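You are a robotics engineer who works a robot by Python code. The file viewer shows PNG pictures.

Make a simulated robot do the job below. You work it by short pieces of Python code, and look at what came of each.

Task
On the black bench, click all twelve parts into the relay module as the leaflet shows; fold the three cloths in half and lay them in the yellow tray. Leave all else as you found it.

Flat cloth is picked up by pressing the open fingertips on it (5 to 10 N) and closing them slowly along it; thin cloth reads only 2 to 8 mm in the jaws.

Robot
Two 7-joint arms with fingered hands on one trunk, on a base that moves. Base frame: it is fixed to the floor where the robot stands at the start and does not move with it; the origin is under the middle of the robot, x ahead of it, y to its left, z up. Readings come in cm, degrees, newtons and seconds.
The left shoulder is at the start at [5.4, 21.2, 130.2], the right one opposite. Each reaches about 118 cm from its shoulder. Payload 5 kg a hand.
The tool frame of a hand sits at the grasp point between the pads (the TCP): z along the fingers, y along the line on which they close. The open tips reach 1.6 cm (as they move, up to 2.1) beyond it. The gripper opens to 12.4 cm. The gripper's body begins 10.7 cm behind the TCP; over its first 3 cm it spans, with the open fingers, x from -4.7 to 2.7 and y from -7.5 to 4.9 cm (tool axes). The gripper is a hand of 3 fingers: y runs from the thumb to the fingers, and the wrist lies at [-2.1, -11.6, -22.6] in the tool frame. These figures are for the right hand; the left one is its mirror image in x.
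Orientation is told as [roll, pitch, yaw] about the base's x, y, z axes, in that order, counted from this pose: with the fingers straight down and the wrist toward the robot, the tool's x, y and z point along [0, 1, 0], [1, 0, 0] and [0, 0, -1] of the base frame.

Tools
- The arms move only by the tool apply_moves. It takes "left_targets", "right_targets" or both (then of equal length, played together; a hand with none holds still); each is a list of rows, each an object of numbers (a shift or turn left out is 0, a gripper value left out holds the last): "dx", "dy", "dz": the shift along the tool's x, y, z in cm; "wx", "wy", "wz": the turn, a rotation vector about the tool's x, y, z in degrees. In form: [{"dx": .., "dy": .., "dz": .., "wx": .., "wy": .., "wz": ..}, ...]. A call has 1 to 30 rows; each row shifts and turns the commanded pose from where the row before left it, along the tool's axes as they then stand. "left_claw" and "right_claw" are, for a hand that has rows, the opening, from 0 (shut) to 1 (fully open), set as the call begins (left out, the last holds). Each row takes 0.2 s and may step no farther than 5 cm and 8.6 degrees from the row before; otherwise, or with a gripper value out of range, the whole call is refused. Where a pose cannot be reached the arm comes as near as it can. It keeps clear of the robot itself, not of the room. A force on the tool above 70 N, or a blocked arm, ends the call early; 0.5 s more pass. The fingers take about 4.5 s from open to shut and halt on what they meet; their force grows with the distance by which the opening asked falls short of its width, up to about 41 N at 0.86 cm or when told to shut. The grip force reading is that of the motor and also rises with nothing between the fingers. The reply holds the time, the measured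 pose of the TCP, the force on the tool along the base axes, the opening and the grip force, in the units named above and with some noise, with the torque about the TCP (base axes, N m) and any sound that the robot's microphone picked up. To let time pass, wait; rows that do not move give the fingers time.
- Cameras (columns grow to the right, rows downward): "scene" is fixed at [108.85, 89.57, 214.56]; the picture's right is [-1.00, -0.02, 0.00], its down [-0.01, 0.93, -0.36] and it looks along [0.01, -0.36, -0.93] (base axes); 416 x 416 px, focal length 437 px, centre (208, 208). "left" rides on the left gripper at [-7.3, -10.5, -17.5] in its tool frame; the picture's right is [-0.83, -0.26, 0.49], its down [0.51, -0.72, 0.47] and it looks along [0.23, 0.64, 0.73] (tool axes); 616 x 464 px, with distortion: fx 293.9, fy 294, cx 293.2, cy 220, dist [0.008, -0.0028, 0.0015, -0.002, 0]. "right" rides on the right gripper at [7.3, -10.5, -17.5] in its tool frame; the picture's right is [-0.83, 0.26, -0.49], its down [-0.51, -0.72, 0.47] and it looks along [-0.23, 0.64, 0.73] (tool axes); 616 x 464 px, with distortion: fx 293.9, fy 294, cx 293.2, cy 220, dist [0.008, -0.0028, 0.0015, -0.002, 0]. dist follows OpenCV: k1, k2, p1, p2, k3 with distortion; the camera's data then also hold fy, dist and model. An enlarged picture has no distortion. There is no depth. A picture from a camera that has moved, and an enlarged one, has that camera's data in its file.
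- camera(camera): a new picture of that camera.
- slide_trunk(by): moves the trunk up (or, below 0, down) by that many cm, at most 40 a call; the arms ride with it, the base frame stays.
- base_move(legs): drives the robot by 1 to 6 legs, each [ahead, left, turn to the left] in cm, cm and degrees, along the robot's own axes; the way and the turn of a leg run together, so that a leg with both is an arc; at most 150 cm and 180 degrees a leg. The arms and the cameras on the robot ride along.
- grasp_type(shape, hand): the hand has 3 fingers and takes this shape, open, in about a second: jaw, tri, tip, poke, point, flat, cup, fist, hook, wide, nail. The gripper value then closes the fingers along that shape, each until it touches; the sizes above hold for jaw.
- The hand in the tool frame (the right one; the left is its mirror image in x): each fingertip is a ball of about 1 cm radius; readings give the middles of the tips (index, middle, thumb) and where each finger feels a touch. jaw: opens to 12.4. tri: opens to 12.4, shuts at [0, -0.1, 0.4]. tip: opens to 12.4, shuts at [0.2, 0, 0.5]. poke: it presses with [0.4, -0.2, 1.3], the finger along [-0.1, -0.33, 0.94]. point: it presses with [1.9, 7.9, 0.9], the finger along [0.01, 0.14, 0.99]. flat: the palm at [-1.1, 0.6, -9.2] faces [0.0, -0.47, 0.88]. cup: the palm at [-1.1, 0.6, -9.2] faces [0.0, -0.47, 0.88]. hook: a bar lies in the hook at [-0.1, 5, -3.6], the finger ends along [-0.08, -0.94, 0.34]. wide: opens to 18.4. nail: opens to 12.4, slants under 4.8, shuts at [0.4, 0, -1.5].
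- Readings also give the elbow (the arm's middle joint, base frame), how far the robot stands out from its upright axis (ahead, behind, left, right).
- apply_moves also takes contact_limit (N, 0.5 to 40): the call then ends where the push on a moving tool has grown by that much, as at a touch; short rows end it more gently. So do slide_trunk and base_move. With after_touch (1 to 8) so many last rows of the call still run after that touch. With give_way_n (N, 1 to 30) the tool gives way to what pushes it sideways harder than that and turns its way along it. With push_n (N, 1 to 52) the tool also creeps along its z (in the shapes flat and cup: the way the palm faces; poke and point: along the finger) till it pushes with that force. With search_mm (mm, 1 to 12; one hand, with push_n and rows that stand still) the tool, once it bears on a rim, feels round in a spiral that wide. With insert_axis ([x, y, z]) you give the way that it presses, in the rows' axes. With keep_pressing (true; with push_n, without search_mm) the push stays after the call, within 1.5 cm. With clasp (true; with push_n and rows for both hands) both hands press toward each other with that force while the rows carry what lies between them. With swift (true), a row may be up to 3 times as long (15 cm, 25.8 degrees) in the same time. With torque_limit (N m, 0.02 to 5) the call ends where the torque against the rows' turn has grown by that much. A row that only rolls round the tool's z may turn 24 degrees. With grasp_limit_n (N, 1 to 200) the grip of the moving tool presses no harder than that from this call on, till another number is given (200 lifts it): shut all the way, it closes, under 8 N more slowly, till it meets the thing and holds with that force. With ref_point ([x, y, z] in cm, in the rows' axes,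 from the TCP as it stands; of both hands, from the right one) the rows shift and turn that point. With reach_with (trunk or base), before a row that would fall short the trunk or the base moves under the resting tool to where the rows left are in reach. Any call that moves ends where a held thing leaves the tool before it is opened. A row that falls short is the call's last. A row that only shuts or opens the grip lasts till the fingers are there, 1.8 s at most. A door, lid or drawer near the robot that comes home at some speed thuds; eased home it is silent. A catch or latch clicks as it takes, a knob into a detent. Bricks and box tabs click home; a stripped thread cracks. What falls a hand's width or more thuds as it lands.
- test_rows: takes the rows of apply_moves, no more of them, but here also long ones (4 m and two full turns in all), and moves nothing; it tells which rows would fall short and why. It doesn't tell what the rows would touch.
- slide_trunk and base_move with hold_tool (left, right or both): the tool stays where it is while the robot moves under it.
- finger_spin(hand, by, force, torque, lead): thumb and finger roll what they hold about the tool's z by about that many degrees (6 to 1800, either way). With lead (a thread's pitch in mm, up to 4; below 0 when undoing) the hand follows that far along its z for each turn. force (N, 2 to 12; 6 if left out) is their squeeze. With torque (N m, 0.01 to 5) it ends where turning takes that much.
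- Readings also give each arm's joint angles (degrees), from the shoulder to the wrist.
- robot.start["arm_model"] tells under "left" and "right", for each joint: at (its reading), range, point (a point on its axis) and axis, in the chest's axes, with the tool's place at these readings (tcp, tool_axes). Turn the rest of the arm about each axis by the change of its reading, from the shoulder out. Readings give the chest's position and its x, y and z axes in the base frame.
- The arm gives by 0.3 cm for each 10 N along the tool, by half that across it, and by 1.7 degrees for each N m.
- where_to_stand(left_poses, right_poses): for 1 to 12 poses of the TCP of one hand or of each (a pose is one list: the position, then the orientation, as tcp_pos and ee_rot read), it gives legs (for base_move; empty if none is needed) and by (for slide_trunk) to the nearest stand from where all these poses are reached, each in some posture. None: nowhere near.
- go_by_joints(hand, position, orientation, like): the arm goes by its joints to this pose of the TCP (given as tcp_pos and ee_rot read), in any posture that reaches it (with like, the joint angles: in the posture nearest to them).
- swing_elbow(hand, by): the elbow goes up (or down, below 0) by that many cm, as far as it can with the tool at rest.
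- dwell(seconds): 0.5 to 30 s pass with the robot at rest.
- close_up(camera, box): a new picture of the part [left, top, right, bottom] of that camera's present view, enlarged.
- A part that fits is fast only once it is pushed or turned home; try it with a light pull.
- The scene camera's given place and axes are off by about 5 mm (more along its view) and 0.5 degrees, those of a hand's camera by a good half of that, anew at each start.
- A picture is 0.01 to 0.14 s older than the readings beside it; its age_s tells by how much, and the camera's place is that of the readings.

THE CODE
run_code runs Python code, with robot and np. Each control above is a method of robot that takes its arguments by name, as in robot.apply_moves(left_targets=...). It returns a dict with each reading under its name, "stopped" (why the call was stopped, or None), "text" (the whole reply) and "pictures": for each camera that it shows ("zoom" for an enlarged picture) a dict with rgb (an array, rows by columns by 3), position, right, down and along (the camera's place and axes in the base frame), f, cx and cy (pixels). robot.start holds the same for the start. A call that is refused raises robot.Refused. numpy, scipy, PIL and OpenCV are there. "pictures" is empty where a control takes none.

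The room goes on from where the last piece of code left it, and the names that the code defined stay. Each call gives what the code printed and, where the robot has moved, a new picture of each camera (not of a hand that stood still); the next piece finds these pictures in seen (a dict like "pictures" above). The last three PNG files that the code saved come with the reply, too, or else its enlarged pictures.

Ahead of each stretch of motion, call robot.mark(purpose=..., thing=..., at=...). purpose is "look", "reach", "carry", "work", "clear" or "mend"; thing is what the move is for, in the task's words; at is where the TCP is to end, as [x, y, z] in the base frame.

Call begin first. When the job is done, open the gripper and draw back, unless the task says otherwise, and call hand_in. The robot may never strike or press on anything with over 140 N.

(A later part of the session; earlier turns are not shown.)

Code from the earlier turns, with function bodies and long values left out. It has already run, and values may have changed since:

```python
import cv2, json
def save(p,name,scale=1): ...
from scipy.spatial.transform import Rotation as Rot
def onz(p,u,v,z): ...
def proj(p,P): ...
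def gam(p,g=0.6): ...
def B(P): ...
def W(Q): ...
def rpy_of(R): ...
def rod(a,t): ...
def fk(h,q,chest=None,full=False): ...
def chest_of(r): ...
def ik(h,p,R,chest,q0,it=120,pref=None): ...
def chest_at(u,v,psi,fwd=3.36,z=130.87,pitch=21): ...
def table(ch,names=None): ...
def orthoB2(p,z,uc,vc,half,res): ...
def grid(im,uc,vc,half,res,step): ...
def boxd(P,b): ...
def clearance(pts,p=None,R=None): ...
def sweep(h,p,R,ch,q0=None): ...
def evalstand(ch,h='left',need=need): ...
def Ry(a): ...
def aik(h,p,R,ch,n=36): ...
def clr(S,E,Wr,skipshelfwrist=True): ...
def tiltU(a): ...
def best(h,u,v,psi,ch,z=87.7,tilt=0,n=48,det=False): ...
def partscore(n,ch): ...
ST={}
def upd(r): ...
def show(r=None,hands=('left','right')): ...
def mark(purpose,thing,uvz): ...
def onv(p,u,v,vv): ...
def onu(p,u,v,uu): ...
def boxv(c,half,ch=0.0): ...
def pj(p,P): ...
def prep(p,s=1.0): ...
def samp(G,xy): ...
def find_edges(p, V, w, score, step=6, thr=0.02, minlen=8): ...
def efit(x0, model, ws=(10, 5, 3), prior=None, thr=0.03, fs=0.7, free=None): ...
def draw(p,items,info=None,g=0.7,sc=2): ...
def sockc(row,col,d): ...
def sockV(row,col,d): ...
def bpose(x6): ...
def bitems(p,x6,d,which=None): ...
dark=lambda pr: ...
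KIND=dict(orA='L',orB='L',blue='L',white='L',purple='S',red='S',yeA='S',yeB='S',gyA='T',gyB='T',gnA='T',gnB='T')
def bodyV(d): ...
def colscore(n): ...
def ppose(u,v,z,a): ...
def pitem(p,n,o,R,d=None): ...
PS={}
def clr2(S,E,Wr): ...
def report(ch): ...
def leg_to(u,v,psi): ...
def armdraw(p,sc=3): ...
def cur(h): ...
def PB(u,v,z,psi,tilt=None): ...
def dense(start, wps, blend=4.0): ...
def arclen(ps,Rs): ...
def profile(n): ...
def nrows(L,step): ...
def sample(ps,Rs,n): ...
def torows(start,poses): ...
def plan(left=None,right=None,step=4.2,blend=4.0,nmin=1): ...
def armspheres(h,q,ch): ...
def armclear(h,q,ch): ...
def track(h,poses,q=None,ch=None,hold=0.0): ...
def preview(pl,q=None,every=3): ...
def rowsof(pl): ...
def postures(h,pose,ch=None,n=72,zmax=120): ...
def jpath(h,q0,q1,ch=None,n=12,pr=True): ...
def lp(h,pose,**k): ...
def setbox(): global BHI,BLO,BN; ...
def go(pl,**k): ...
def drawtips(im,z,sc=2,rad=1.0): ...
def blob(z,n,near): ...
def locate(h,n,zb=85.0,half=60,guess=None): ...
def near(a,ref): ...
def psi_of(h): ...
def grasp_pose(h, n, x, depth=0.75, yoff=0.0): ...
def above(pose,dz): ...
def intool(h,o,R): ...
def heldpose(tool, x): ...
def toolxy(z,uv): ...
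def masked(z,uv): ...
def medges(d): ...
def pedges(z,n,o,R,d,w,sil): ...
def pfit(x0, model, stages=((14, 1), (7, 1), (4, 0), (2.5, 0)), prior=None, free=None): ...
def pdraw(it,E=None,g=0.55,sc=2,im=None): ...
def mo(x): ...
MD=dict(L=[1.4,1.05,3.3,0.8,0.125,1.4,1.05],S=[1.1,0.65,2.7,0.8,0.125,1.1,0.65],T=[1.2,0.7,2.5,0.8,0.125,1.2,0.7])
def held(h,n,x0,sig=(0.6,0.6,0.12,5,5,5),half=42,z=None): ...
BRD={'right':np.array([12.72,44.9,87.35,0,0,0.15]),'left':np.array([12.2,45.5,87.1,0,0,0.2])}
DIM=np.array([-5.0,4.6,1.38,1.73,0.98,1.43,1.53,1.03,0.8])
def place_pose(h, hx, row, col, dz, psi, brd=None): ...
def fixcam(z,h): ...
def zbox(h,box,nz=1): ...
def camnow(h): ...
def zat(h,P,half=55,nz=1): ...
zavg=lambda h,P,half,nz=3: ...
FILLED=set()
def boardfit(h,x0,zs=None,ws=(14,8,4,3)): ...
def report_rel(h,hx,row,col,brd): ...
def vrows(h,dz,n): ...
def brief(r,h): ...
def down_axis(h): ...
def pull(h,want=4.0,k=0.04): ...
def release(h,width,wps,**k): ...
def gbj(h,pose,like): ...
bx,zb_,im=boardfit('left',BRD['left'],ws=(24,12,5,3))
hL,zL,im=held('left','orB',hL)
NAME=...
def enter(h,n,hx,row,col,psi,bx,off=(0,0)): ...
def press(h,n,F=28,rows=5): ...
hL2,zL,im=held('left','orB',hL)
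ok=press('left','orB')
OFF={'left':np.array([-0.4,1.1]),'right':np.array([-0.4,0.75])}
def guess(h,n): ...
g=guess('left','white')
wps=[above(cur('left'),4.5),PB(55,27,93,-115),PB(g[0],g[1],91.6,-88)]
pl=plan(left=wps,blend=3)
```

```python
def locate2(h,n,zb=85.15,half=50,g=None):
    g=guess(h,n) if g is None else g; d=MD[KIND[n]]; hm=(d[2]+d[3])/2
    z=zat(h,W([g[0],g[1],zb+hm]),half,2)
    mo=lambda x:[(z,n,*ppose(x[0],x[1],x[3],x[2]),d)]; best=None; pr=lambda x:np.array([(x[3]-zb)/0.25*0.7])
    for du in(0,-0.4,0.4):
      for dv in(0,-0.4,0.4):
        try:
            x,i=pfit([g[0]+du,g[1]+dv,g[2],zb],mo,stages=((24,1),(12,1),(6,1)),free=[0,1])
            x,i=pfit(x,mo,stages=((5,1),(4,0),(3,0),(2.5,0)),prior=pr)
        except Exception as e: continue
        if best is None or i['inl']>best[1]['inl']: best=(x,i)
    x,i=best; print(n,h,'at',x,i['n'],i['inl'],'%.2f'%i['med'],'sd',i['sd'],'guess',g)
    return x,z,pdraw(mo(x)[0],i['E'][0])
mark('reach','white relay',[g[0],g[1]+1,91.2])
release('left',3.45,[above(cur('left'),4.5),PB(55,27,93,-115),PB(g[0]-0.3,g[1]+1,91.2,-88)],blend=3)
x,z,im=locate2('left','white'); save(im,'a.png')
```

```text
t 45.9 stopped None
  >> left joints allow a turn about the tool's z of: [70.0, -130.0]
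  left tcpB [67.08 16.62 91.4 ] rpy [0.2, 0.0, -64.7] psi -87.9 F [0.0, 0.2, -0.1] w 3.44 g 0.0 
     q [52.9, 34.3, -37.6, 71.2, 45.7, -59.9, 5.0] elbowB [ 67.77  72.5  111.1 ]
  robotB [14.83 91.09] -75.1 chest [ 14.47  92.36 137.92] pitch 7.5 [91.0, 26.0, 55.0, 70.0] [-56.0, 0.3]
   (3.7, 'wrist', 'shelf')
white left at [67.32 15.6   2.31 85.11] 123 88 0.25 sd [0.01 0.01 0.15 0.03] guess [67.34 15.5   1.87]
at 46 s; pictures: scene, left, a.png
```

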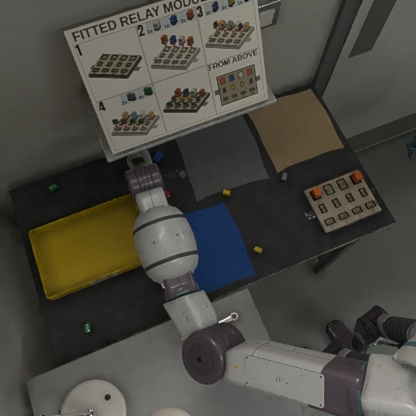

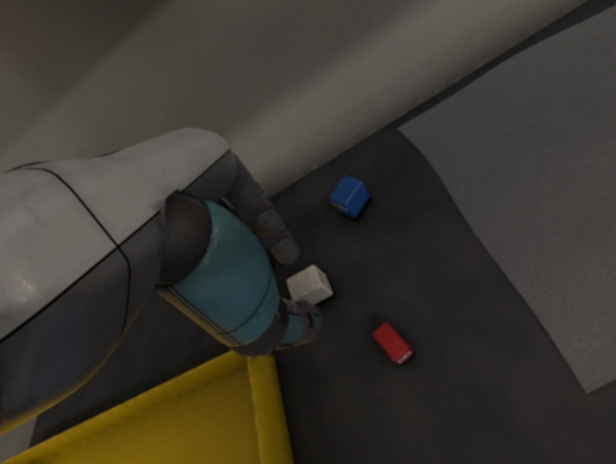

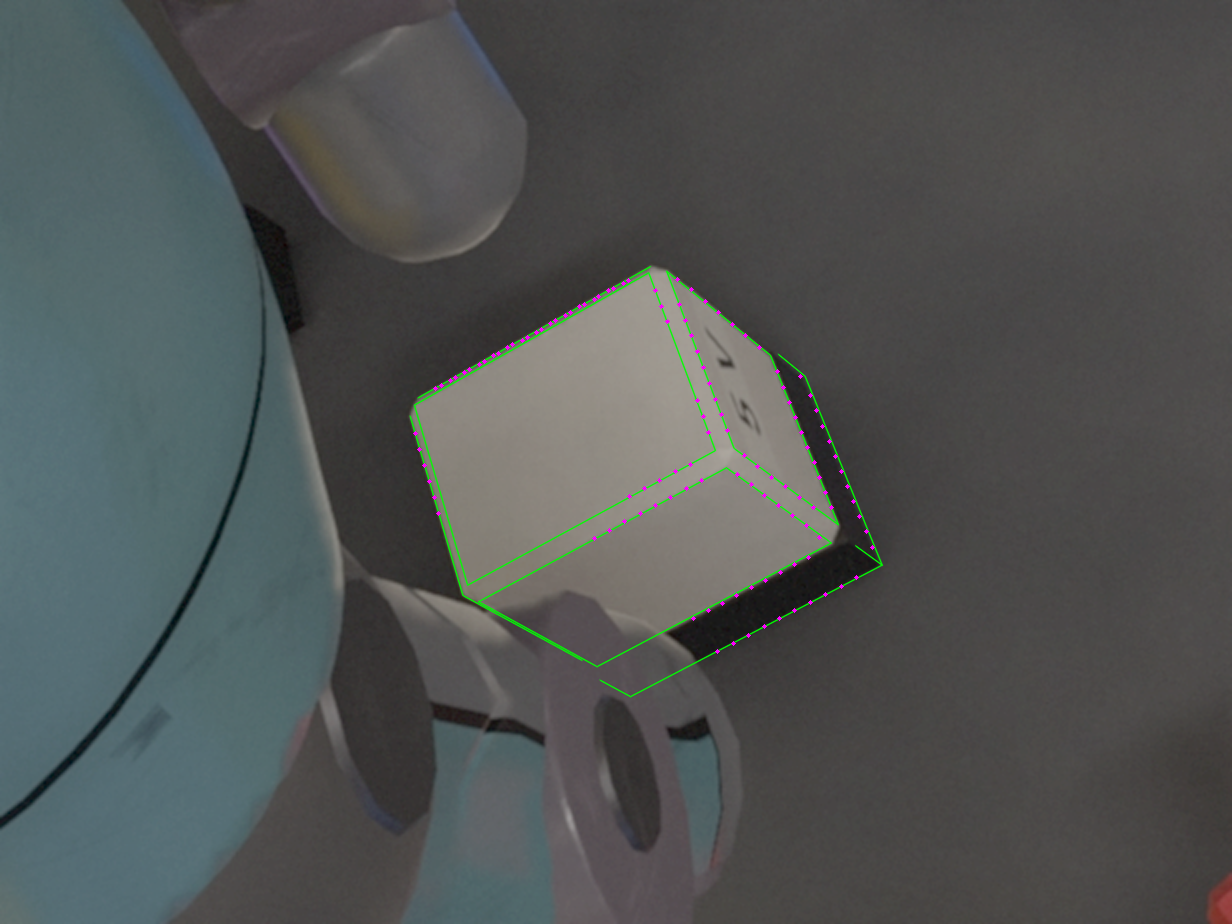

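```python
HYAW={'left':4.0,'right':-2.5}
def grab(h,n,x,depth=0.6,claw=None,tilt=None):
    psi=near(x[2]+90,psi_of(h))+HYAW[h]*0.7; top=x[3]+MD[KIND[n]][2]
    p,R=PB(x[0],x[1],top-depth+0.42,psi)
    if tilt is not None: R=tilt@R
    g=(p-R@np.array([0.04 if h=='right' else -0.04,0.2 if h=='right' else 0.0,0]),R)
    mark('reach',NAME[n],B(g[0])); k={} if claw is None else {h+'_claw':claw}
    dz=cur(h)[0][2]-g[0][2]
    r=robot.apply_moves(**rowsof(plan(**{h:[above(g,min(2.2,dz*0.7)),g]},step=1.3,blend=1.0)),**k); upd(r)
    if r['stopped']: brief(r,h); return None
    r=robot.apply_moves(**{h+'_targets':[{}],h+'_claw':0}); brief(r,h)
    o,Rp=ppose(x[0],x[1],x[3],x[2]); p,R=cur(h); c=R.T@(o-p); Rr=R.T@Rp@np.diag([1.,-1,-1])
    if Rr[0,0]<0: Rr=Rr@np.diag([-1.,-1,1])
    rv=np.degrees(Rot.from_matrix(Rr).as_rotvec()); rv[2]=HYAW[h]
    hx,z,im=held(h,n,np.r_[c,rv]); save(im,'b.png'); return hx
hx=grab('left','white',x)
pL=place_pose('left',hx,0,3,3.2,180)
wps=[(cur('left')[0]+W([0,2,3.5])-W([0,0,0]),cur('left')[1]),PB(55,27,94,-115),above(PB(26,38,95,-168),0),above(pL,1.3),pL]
pl=plan(left=wps,blend=3); preview(pl,every=2); print(robot.test_rows(**rowsof(pl))['text'])
```

```text
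t 48.7 stopped: None | []
   tcp [67.31 15.61 88.26] [0.0, 0.0, -62.0] F [-0.1, 0.1, 0.2] [-0.05, 0.07, 0.16] T [-0.01, -0.01, 0.01] w 1.46 g 40.7 touch [[-0.19, 1.3, 0.54], None, [0.01, -0.9, 0.3]]
left white in hand [ 0.03 -0.03  3.2   1.85 -0.2   4.62] 98 84 0.23 sd [0.01 0.02 0.05 0.27 0.08 0.13]
left 19 rows; worst (3.9, 'elbow', 'lampH')
    [67.3 16.3 89.4] [ 53  34 -39  69  44 -58   8] el [ 67  72 111] err 0.0 (4.6, 'wrist', 'shelf')
    [63.8 20.2 92.4] [ 50  38 -38  80  49 -61   4] el [ 70  76 111] err 0.0 (5.0, 'elbow', 'lampH')
    [58.  24.7 93.5] [ 47  41 -39  90  57 -63  -5] el [ 71  78 111] err 0.0 (4.2, 'elbow', 'lampH')
    [51.2 28.4 94.1] [ 46  42 -41  96  63 -65 -13] el [ 71  79 110] err 0.0 (4.2, 'elbow', 'lampH')
    [43.8 31.3 94.4] [ 47  40 -44 101  67 -67 -21] el [ 70  78 110] err 0.0 (5.2, 'elbow', 'lampH')
    [36.3 34.1 94.6] [ 48  37 -48 104  71 -71 -27] el [ 68  76 109] err 0.0 (6.7, 'elbow', 'lampH')
    [28.9 36.9 94.9] [ 49  33 -52 106  73 -74 -34] el [ 66  74 108] err 0.0 (8.9, 'elbow', 'lampH')
    [21.1 38.7 94.8] [ 50  27 -56 106  72 -76 -34] el [ 62  71 107] err 0.0 (9.0, 'elbow', 'counter')
    [13.2 39.8 94.6] [ 51  20 -59 106  69 -75 -32] el [ 57  68 105] err 0.0 (7.7, 'elbow', 'counter')
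    [10.1 40.2 93.2] [ 50  17 -61 104  67 -74 -32] el [ 55  67 104] err 0.0 (6.8, 'elbow', 'counter')
every row is in reach
left fingertips at the last pose, as now bent (base frame): [[64.6, 32.1, 92.8], [67.5, 32.1, 99.5], [67.7, 33.5, 92.9]]
at 49 s; pictures: scene, left, b.png
```

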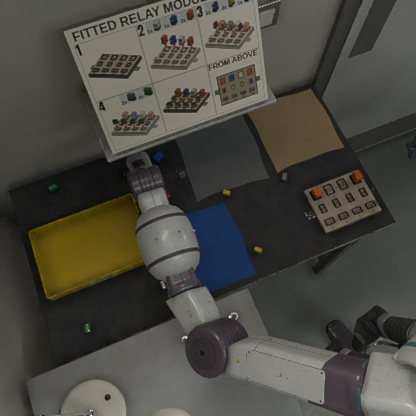

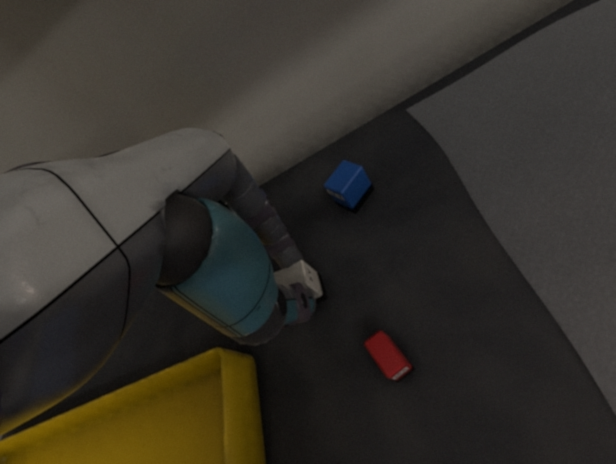

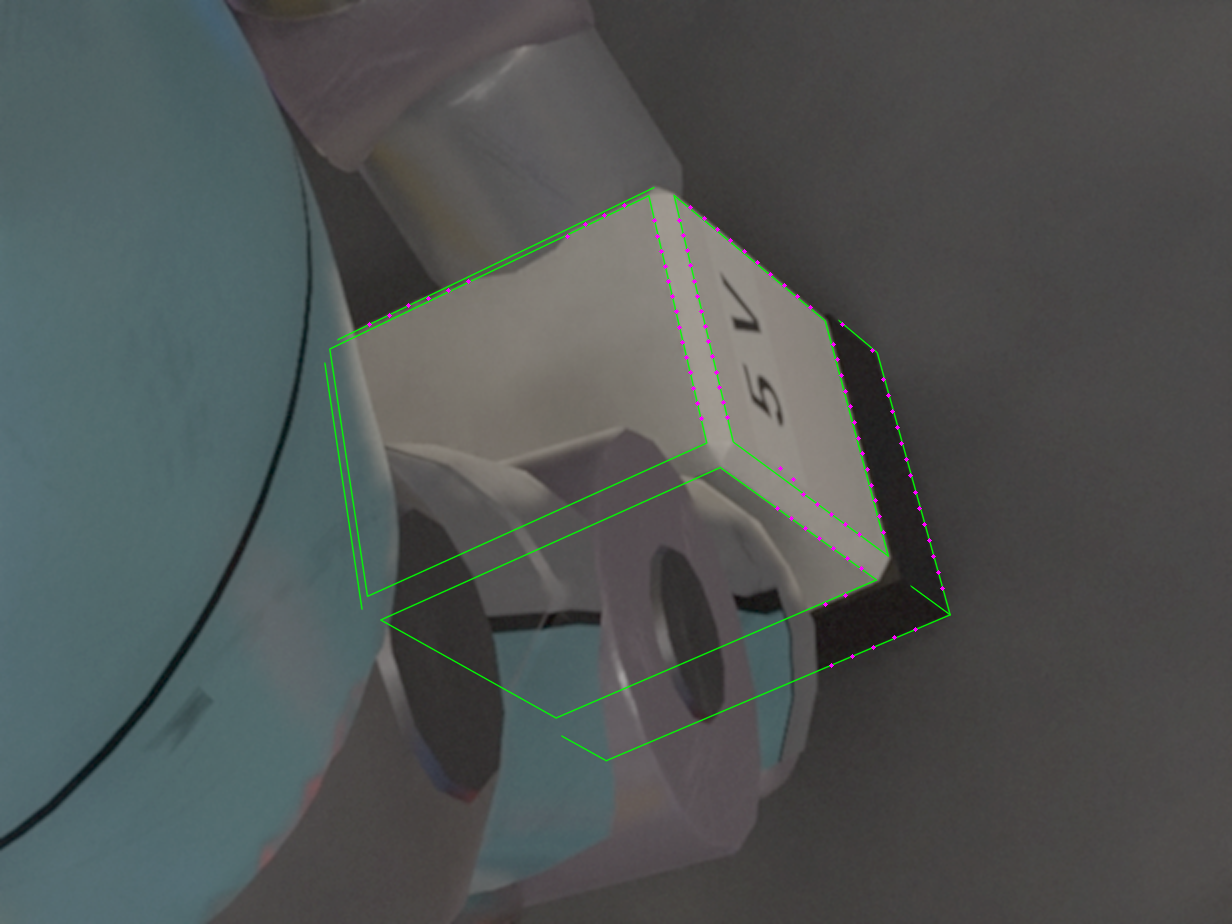

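```python
def measure(h,n,hx,row,col):
    bx,zb_,im=boardfit(h,BRD[h],ws=(18,10,5,3)); save(im,'a.png',0.7)
    hx,z,im=held(h,n,hx); save(im,'b.png',0.7); report_rel(h,hx,row,col,bx); return hx,bx
pL=place_pose('left',hx,0,3,2.4,180); wps[-2:]=[above(pL,2.2),pL]
mark('carry','white relay',B(pL[0]))
go(plan(left=wps,blend=3)); hx,bx=measure('left','white',hx,0,3)
```

```text
t 53.0 stopped None
  >> left joints allow a turn about the tool's z of: [160.0, -150.0]
  left tcpB [10.02 39.91 92.45] rpy [0.3, -1.7, -151.4] psi -174.6 F [0.0, 0.0, -0.3] w 1.42 g 41.1 
     q [49.6, 17.3, -61.2, 103.4, 66.6, -73.7, -32.3] elbowB [ 54.69  67.43 104.23]
  robotB [14.84 91.09] -75.1 chest [ 14.54  92.35 137.9 ] pitch 7.5 [58.0, 26.0, 40.0, 70.0] [-56.0, 0.3]
   left (6.6, 'elbow', 'counter') tips [[-0.25, 1.8, 0.49], [1.18, -0.32, -7.19], [0.01, -1.62, 0.29]]
left board [12.43 45.15 86.82  0.41 -0.69  0.43] 437 423 0.29 12
left white in hand [ 0.   -0.02  3.18  1.63 -0.2   4.71] 87 78 0.28 sd [0.02 0.03 0.05 0.27 0.09 0.14]
underside rel. socket [-0.09 -0.23  2.52] lean (top toward u,v) deg [0.73 0.58] yaw 0.3
at 53 s; pictures: scene, left, a.png, b.png
```

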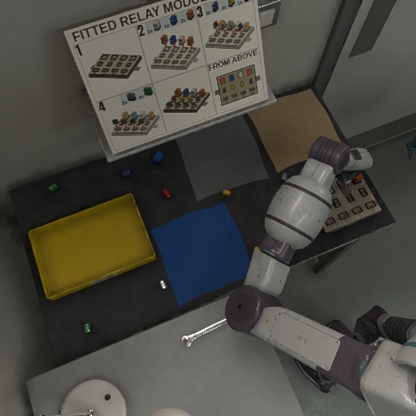

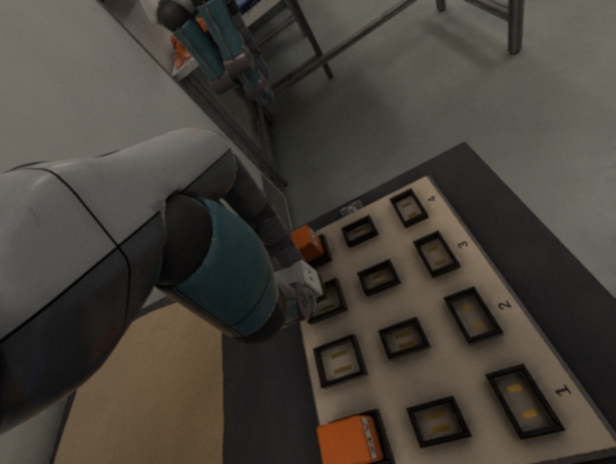

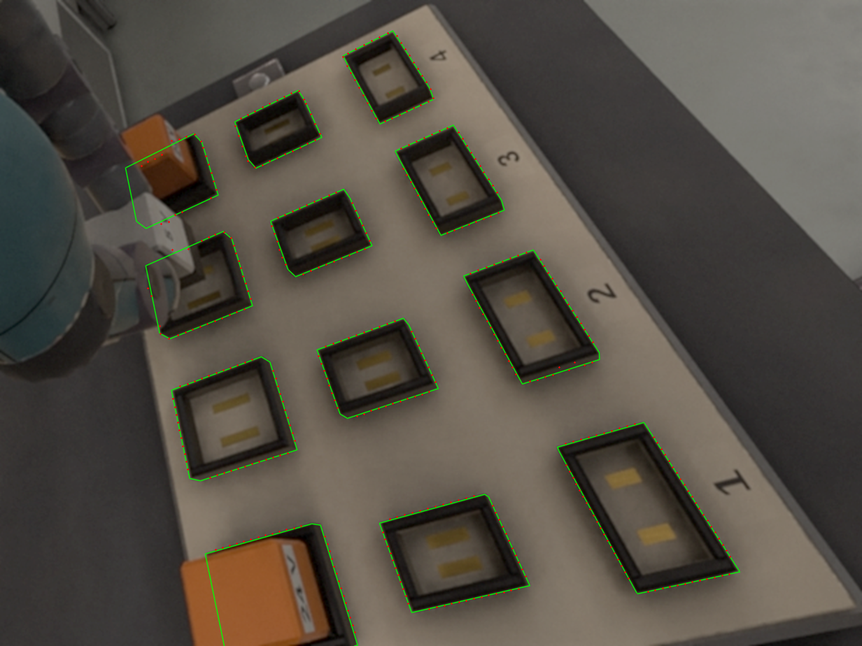

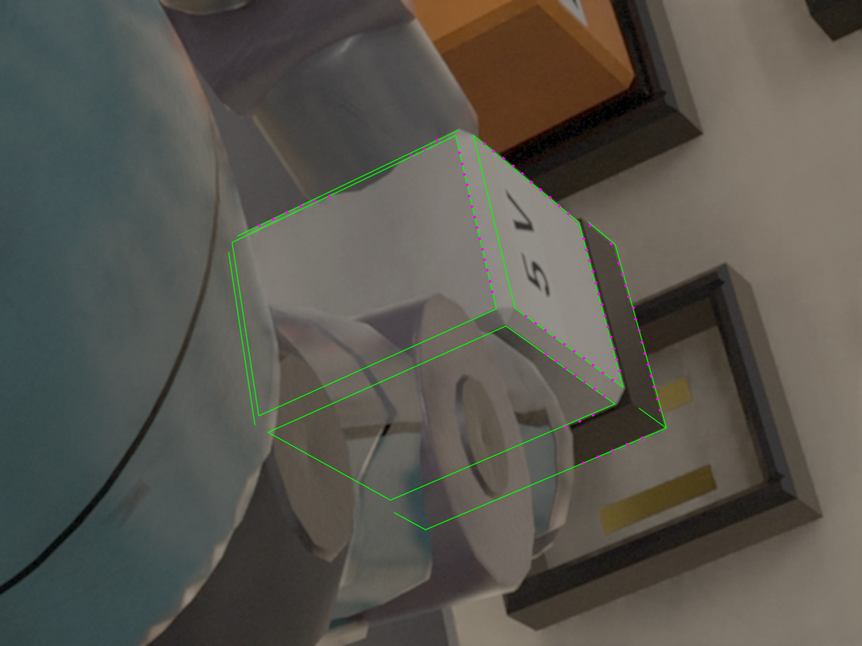

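```python
def fit_in(h,n,hx,row,col,psi,bx,F=28):
    d=enter(h,n,hx,row,col,psi,bx)
    if d[2]>0.72 or d[2]<0.2: print('CHECK depth',d); return False
    ok=press(h,n,F); d=report_rel(h,hx,row,col,bx)
    if not ok: return False
    z0=ST[h+'_tcp_pos'][2]; pull(h,want=4,k=0.044)
    held_=ST[h+'_ft_force'][2]<-1.8 and ST[h+'_tcp_pos'][2]-z0<0.25
    print('holds' if held_ else 'CHECK pull')
    if held_: FILLED.add((row,col))
    return held_
ok=fit_in('left','white',hx,0,3,180,bx)
zz=zat('right',W([10,40,90]),45,3); save(gam(zz,0.55),'a.png',1.5)
```

```text
t 55.5 stopped: stopped in row 10 (left hand): the force on the tool changed by as much as was asked; the commanded pose now lies on the row's line, as far along as the tool got | ["stopped in row 10 (left hand): the force on the tool changed by as much as was asked; the commanded pose now lies on the row's line, as far along as the tool got"]
   tcp [10.04 40.11 90.77] [-0.4, -0.8, -151.9] F [0.3, 0.3, 2.8] None T [0.01, -0.04, 0.02] w 1.42 g 41.2 touch [[-0.25, 1.22, 0.49], None, [-0.16, -0.91, 0.27]]
underside rel. socket [-0.04 -0.    0.84] lean (top toward u,v) deg [-0.11 -0.18] yaw -0.3
CHECK depth [-0.04 -0.    0.84]
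at 55 s; pictures: scene, left, a.png
```

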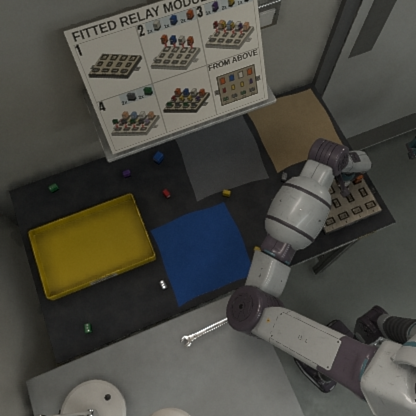

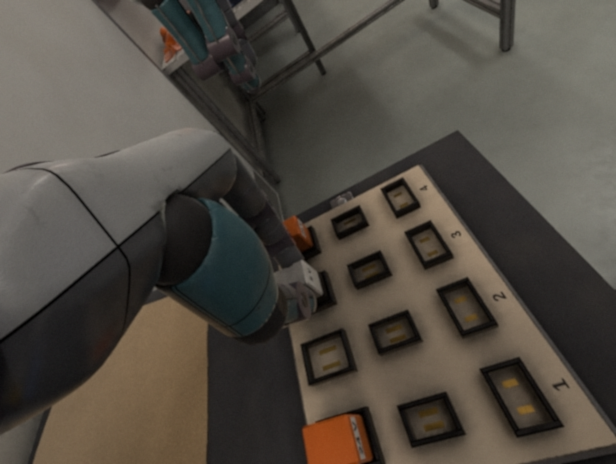

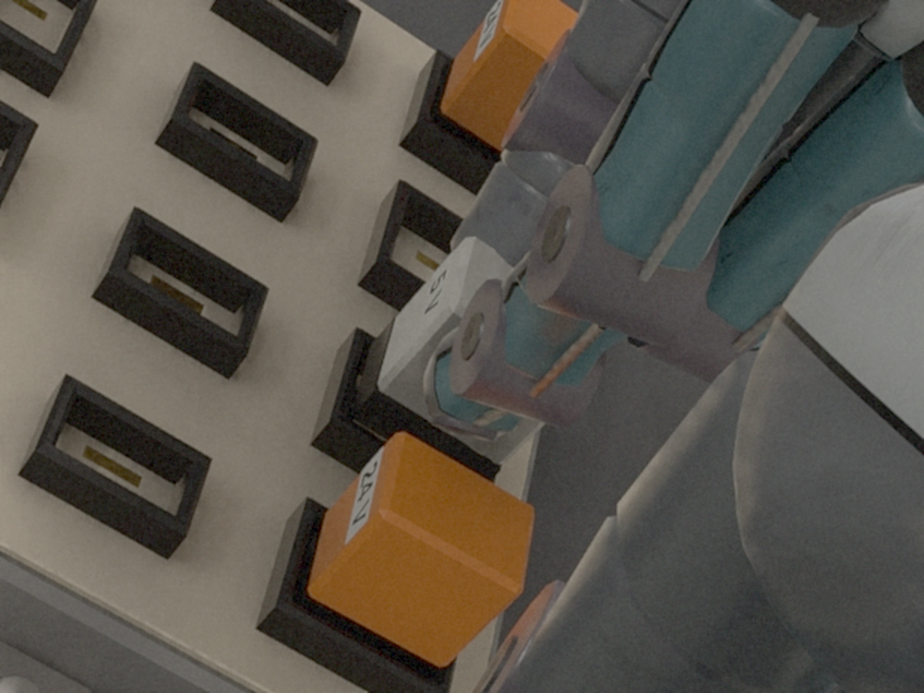

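```python
print(ST['left_touch'])
bx2,zb_,im=boardfit('left',bx,ws=(5,4,3,3))
hx2,z,im=held('left','white',hx); report_rel('left',hx2,0,3,bx2)
def sockdraw(im,z,bx,row,col,sc=2):
    o,R=bpose(bx); c=sockc(row,col,DIM)
    for hx_,hy_,zz_ in((DIM[2+2*row],DIM[3+2*row],0.8),(DIM[2+2*row],DIM[3+2*row],0),(DIM[2+2*row]-0.3,DIM[3+2*row]-0.3,0.72)):
        V=np.array([[-1,-1,0],[1,-1,0],[1,1,0],[-1,1,0]])*[hx_,hy_,0]+c+[0,0,zz_]
        cv2.polylines(im,[np.round((proj(z,V@R.T+o)*sc-0.5)*16).astype(np.int32)],True,(0,255,255),1,cv2.LINE_AA,4)
    return im
save(sockdraw(im,z,bx2,0,3),'b.png')
save(gam(zat('left',heldpose(cur('left'),hx2)[0]+W([0,1.4,0.3])-W([0,0,0]),26,4),0.45),'a.png',2)
```

```text
[[-0.25, 1.22, 0.49], None, [-0.16, -0.91, 0.27]]
left board [12.41 45.18 86.8   0.39 -0.62  0.4 ] 437 421 0.25 12
left white in hand [-0.05 -0.09  3.12  2.27 -0.62  4.28] 88 83 0.24 sd [0.01 0.03 0.05 0.28 0.1  0.13]
underside rel. socket [0.04 0.03 0.91] lean (top toward u,v) deg [-0.8  -0.66] yaw 0.2
at 55 s; pictures: b.png, a.png
```

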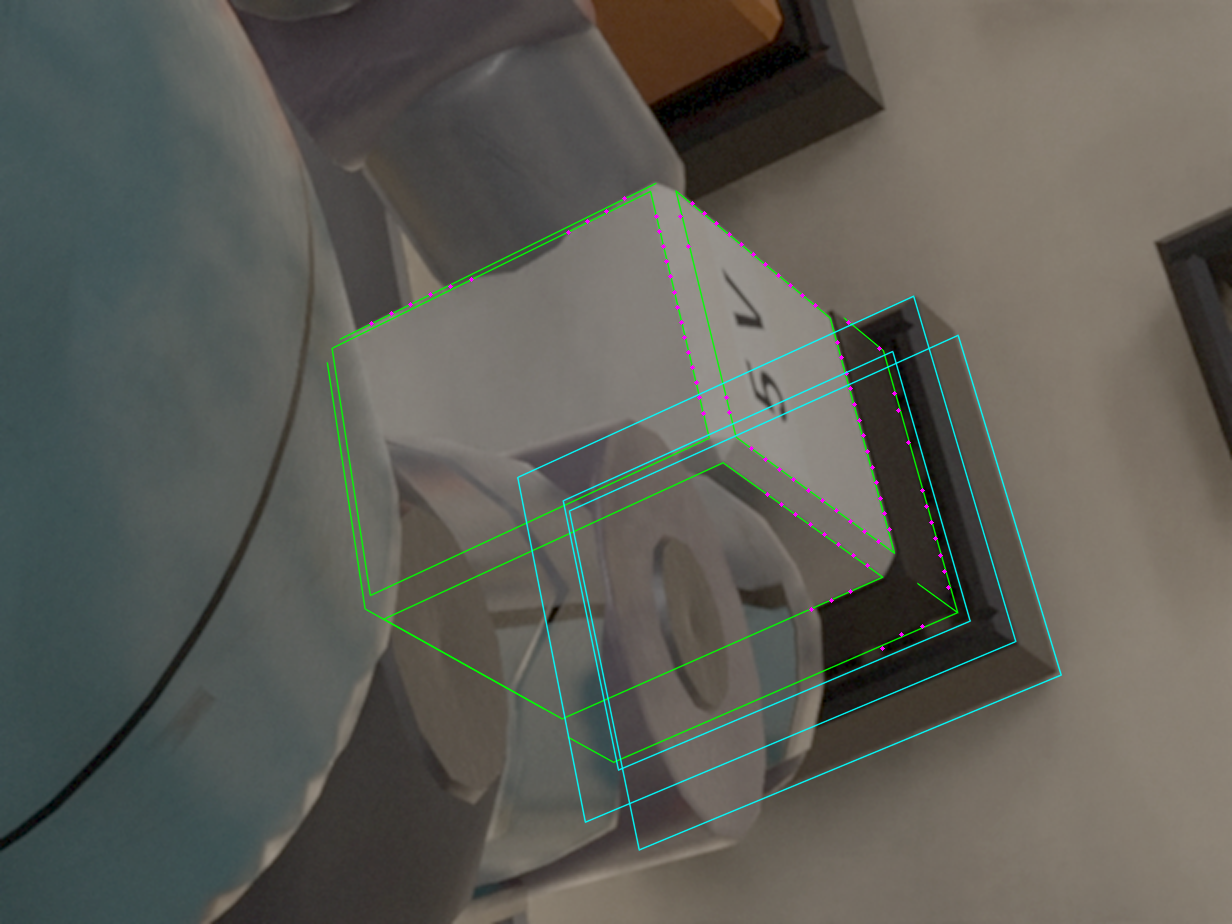

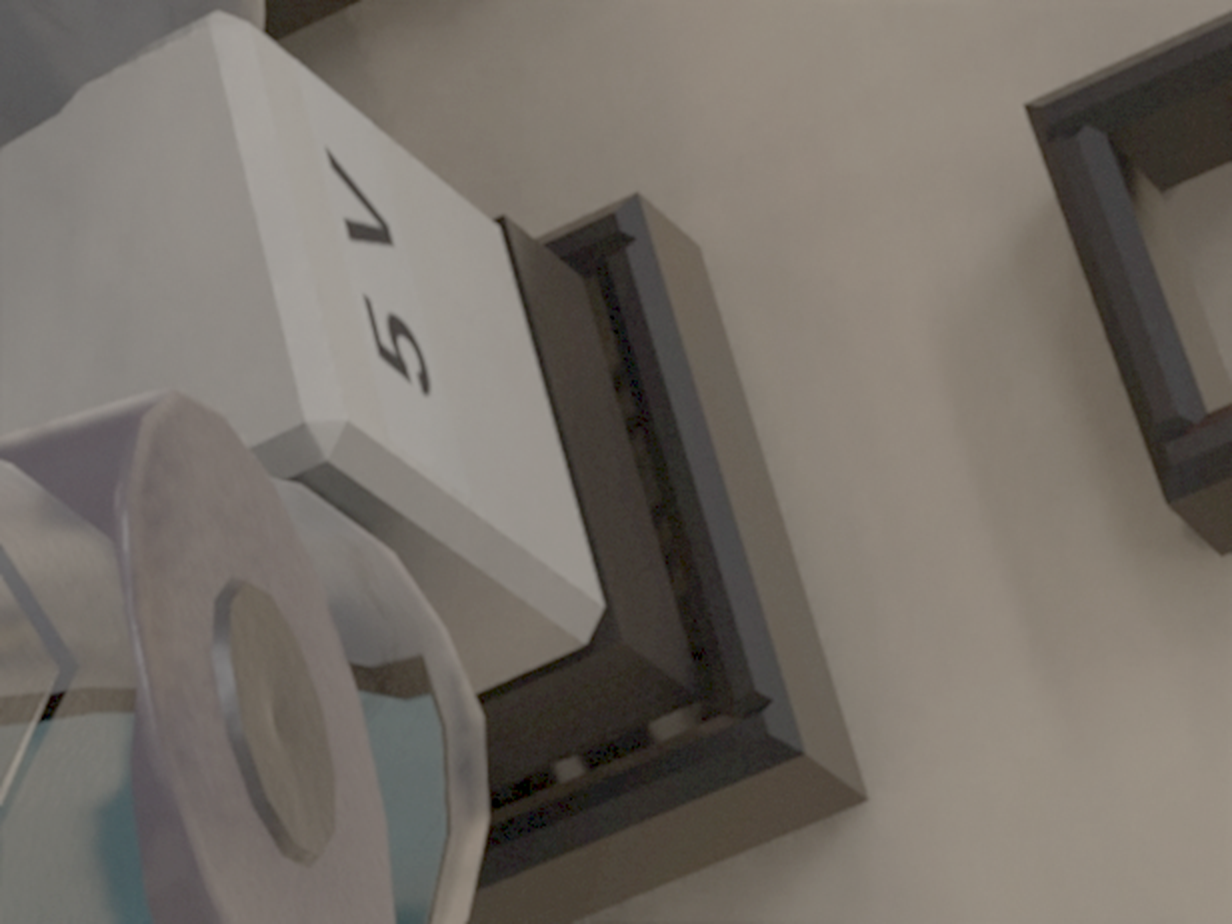

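```python
def stereo(h,n,hx,bxh,row,col,half=26):
    o_='right' if h=='left' else 'left'
    bo,zo,im0=boardfit(o_,BRD.get(o_+'_park',BRD[o_]),ws=(20,10,4,3)); BRD[o_+'_park']=bo
    o,R=heldpose(cur(h),hx); ob,Rb=bpose(bxh); rel=Rb.T@(o-ob); Rr=Rb.T@R; ob2,Rb2=bpose(bo)
    z1=zat(h,cur(h)[0]+cur(h)[1]@np.array([0,0,1.2]),42,3); z2_=zat(o_,ob2+Rb2@(rel+[0,0,1.4]),half,5); z2_['nomask']=True
    def mo(x):
        Rx=Rot.from_rotvec(np.radians(x[3:])).as_matrix()@Rr
        return [(z1,n,ob+Rb@x[:3],Rb@Rx,MD[KIND[n]]),(z2_,n,ob2+Rb2@x[:3],Rb2@Rx,MD[KIND[n]])]
    x,i=pfit(np.r_[rel,0,0,0],mo,stages=((7,0),(5,0),(3,0),(2.5,0)))
    print('stereo rel',x[:3]-sockc(row,col,DIM),x[3:],[len(e) for e in i['E']],i['inl'])
    return x,sockdraw(pdraw(mo(x)[1],i['E'][1],g=0.45),z2_,bo,row,col)
x,im=stereo('left','white',hx2,bx2,0,3); save(im,'a.png')
```

```text
right board [12.43 44.63 87.48  0.06 -0.64 -0.31] 336 325 0.24 12
stereo rel [-0.01  0.    0.79] [ 0.26 -0.18  0.01] [90, 96] 144
at 55 s; pictures: a.png
```

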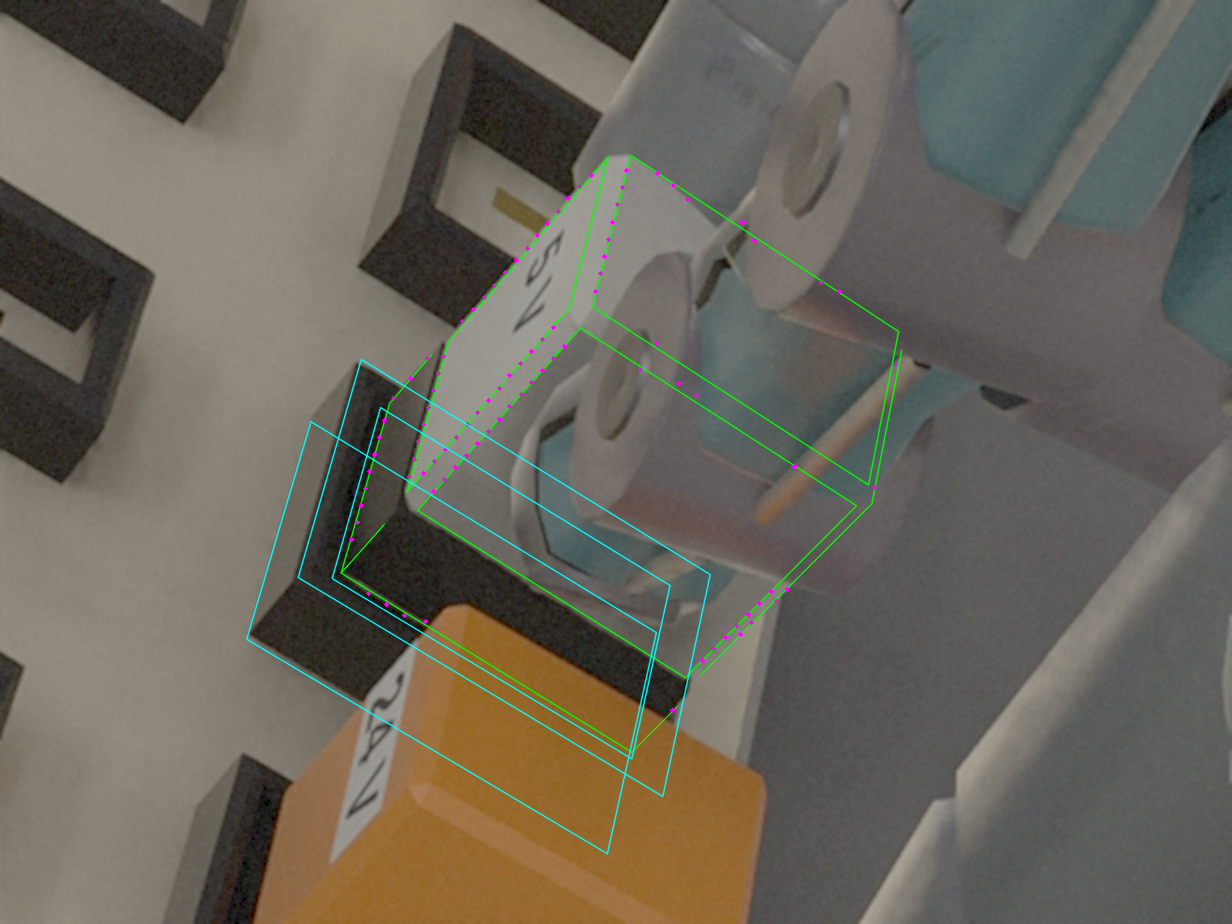

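```python
def search(h,n,F=28,mm=1.5):
    mark('work',NAME[n],B(cur(h)[0])-[0,0,0.8])
    r=robot.apply_moves(**{h+'_targets':[{}]*2},push_n=F,search_mm=mm,insert_axis=down_axis(h)); brief(r,h); return 'snap' in r['text']
ok=search('left','white'); report_rel('left',hx,0,3,bx)
```

```text
t 72.1 stopped: None | ['the left tool went since the first touch: [0.0, -0.01, -0.06]']
   tcp [10.04 40.1  90.67] [-0.3, -0.8, -151.8] F [1.1, 1.0, 9.1] [-0.25, 0.67, 4.79] T [0.05, 0.0, -0.01] w 1.41 g 41.2 touch [[-0.21, 1.25, 0.48], None, [-0.06, -0.77, 0.29]]
underside rel. socket [-0.05 -0.02  0.74] lean (top toward u,v) deg [-0.12 -0.09] yaw -0.1
at 72 s; pictures: scene
```

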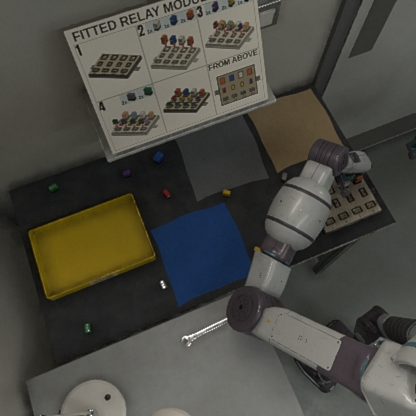

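```python
bx2,zb_,im=boardfit('left',bx,ws=(5,4,3,3))
hx2,z,im=held('left','white',hx); report_rel('left',hx2,0,3,bx2)
x,im=stereo('left','white',hx2,bx2,0,3)
save(gam(zat('left',heldpose(cur('left'),hx2)[0]+W([0,1.4,0.3])-W([0,0,0]),26,6),0.4),'a.png',2)
o,Rb=bpose(BRD['right_park'])
save(gam(zat('right',o+Rb@(sockc(0,3,DIM)+[-1,0.5,1.8]),24,8),0.4),'b.png',2)
```

```text
left board [12.4  45.13 86.78  0.38 -0.67  0.49] 439 424 0.25 12
left white in hand [-0.01 -0.05  3.15  1.32  0.15  4.3 ] 91 82 0.27 sd [0.02 0.03 0.05 0.25 0.09 0.13]
underside rel. socket [0.01 0.02 0.8 ] lean (top toward u,v) deg [0.17 0.24] yaw 0.2
right board [12.44 44.63 87.46  0.11 -0.64 -0.29] 333 327 0.23 12
stereo rel [-0.02  0.01  0.73] [0.25 0.11 0.15] [92, 100] 145
at 72 s; pictures: a.png, b.png
```

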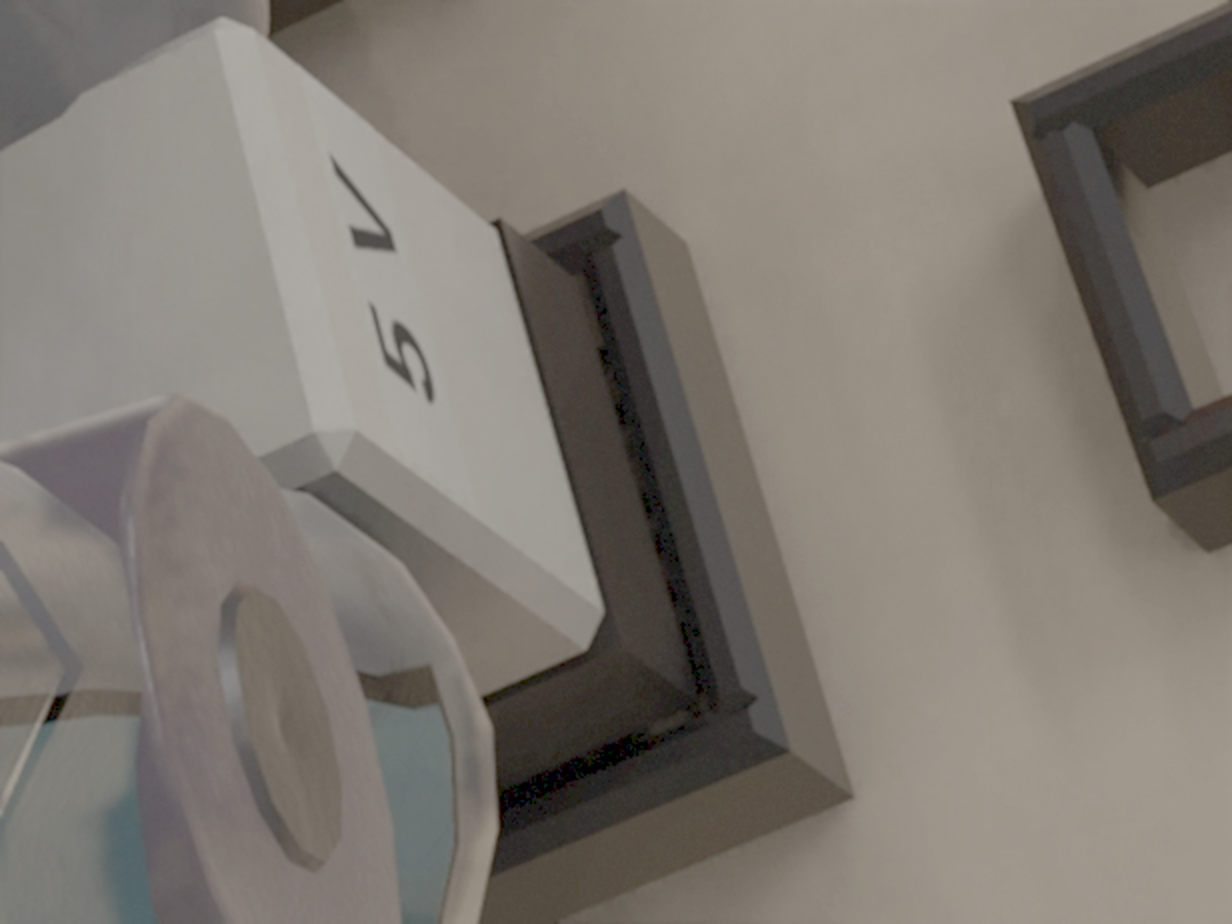

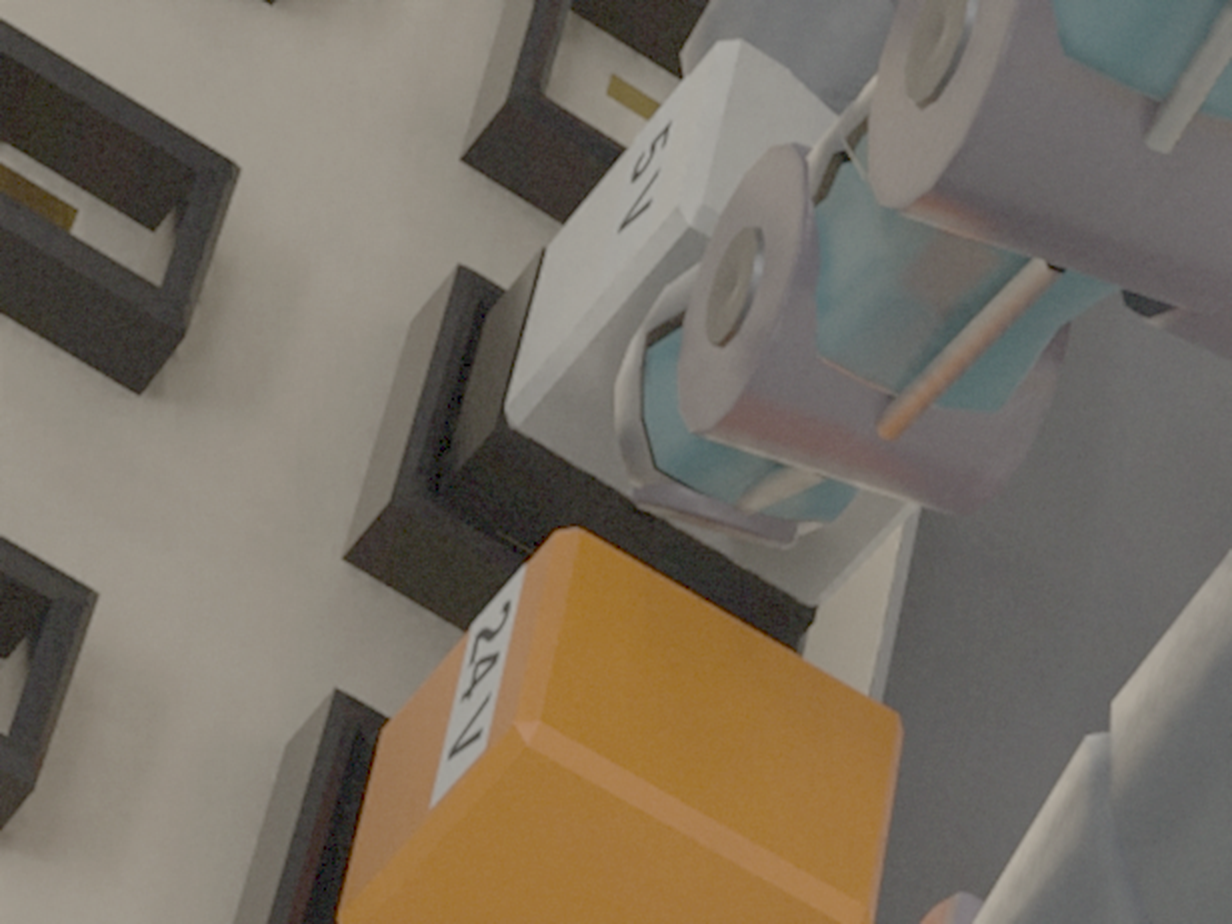

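```python
ok=press('left','white'); report_rel('left',hx,0,3,bx)
```

```text
t 73.3 stopped: None | []
   tcp [10.04 40.21 90.35] [-0.1, -1.0, -151.8] F [3.2, 4.0, 26.8] [2.5, 3.03, 20.98] T [0.04, -0.11, 0.02] w 1.46 g 41.2 touch [[-0.25, 1.25, 0.49], None, [-0.05, -0.91, 0.24]]
underside rel. socket [-0.06  0.07  0.42] lean (top toward u,v) deg [0.06 0.13] yaw -0.1
at 73 s; pictures: scene, left
```

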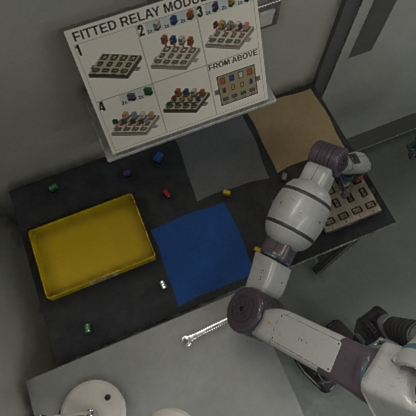

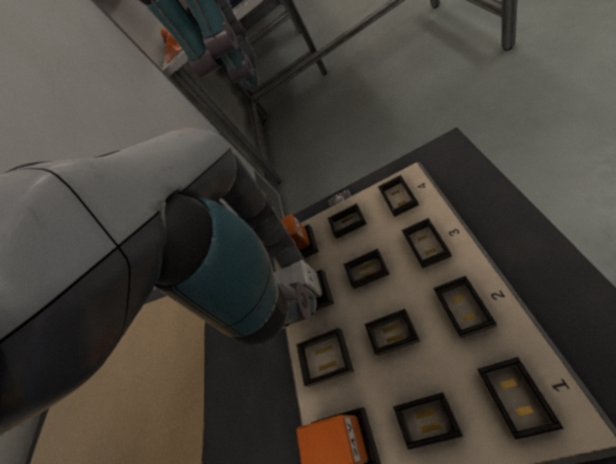

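```python
ok=press('left','white',F=40); report_rel('left',hx,0,3,bx)
hx2,z,im=held('left','white',hx); report_rel('left',hx2,0,3,bx); save(sockdraw(im,z,bx,0,3),'b.png')
```

```text
t 74.5 stopped: None | ['heard: snap']
   tcp [10.05 40.13 89.96] [-0.1, -1.2, -151.8] F [4.3, 5.0, 40.2] [4.03, 4.26, 33.73] T [0.07, -0.04, 0.04] w 1.5 g 40.9 touch [[-0.27, 1.17, 0.43], None, [-0.01, -0.94, 0.33]]
underside rel. socket [-0.06 -0.    0.03] lean (top toward u,v) deg [0.26 0.15] yaw -0.1
left white in hand [ 0.01 -0.12  3.04  2.65 -0.35  4.38] 106 77 0.27 sd [0.01 0.02 0.05 0.28 0.09 0.14]
underside rel. socket [0.05 0.   0.16] lean (top toward u,v) deg [-0.74 -0.06] yaw 0.2
at 75 s; pictures: scene, left, b.png
```

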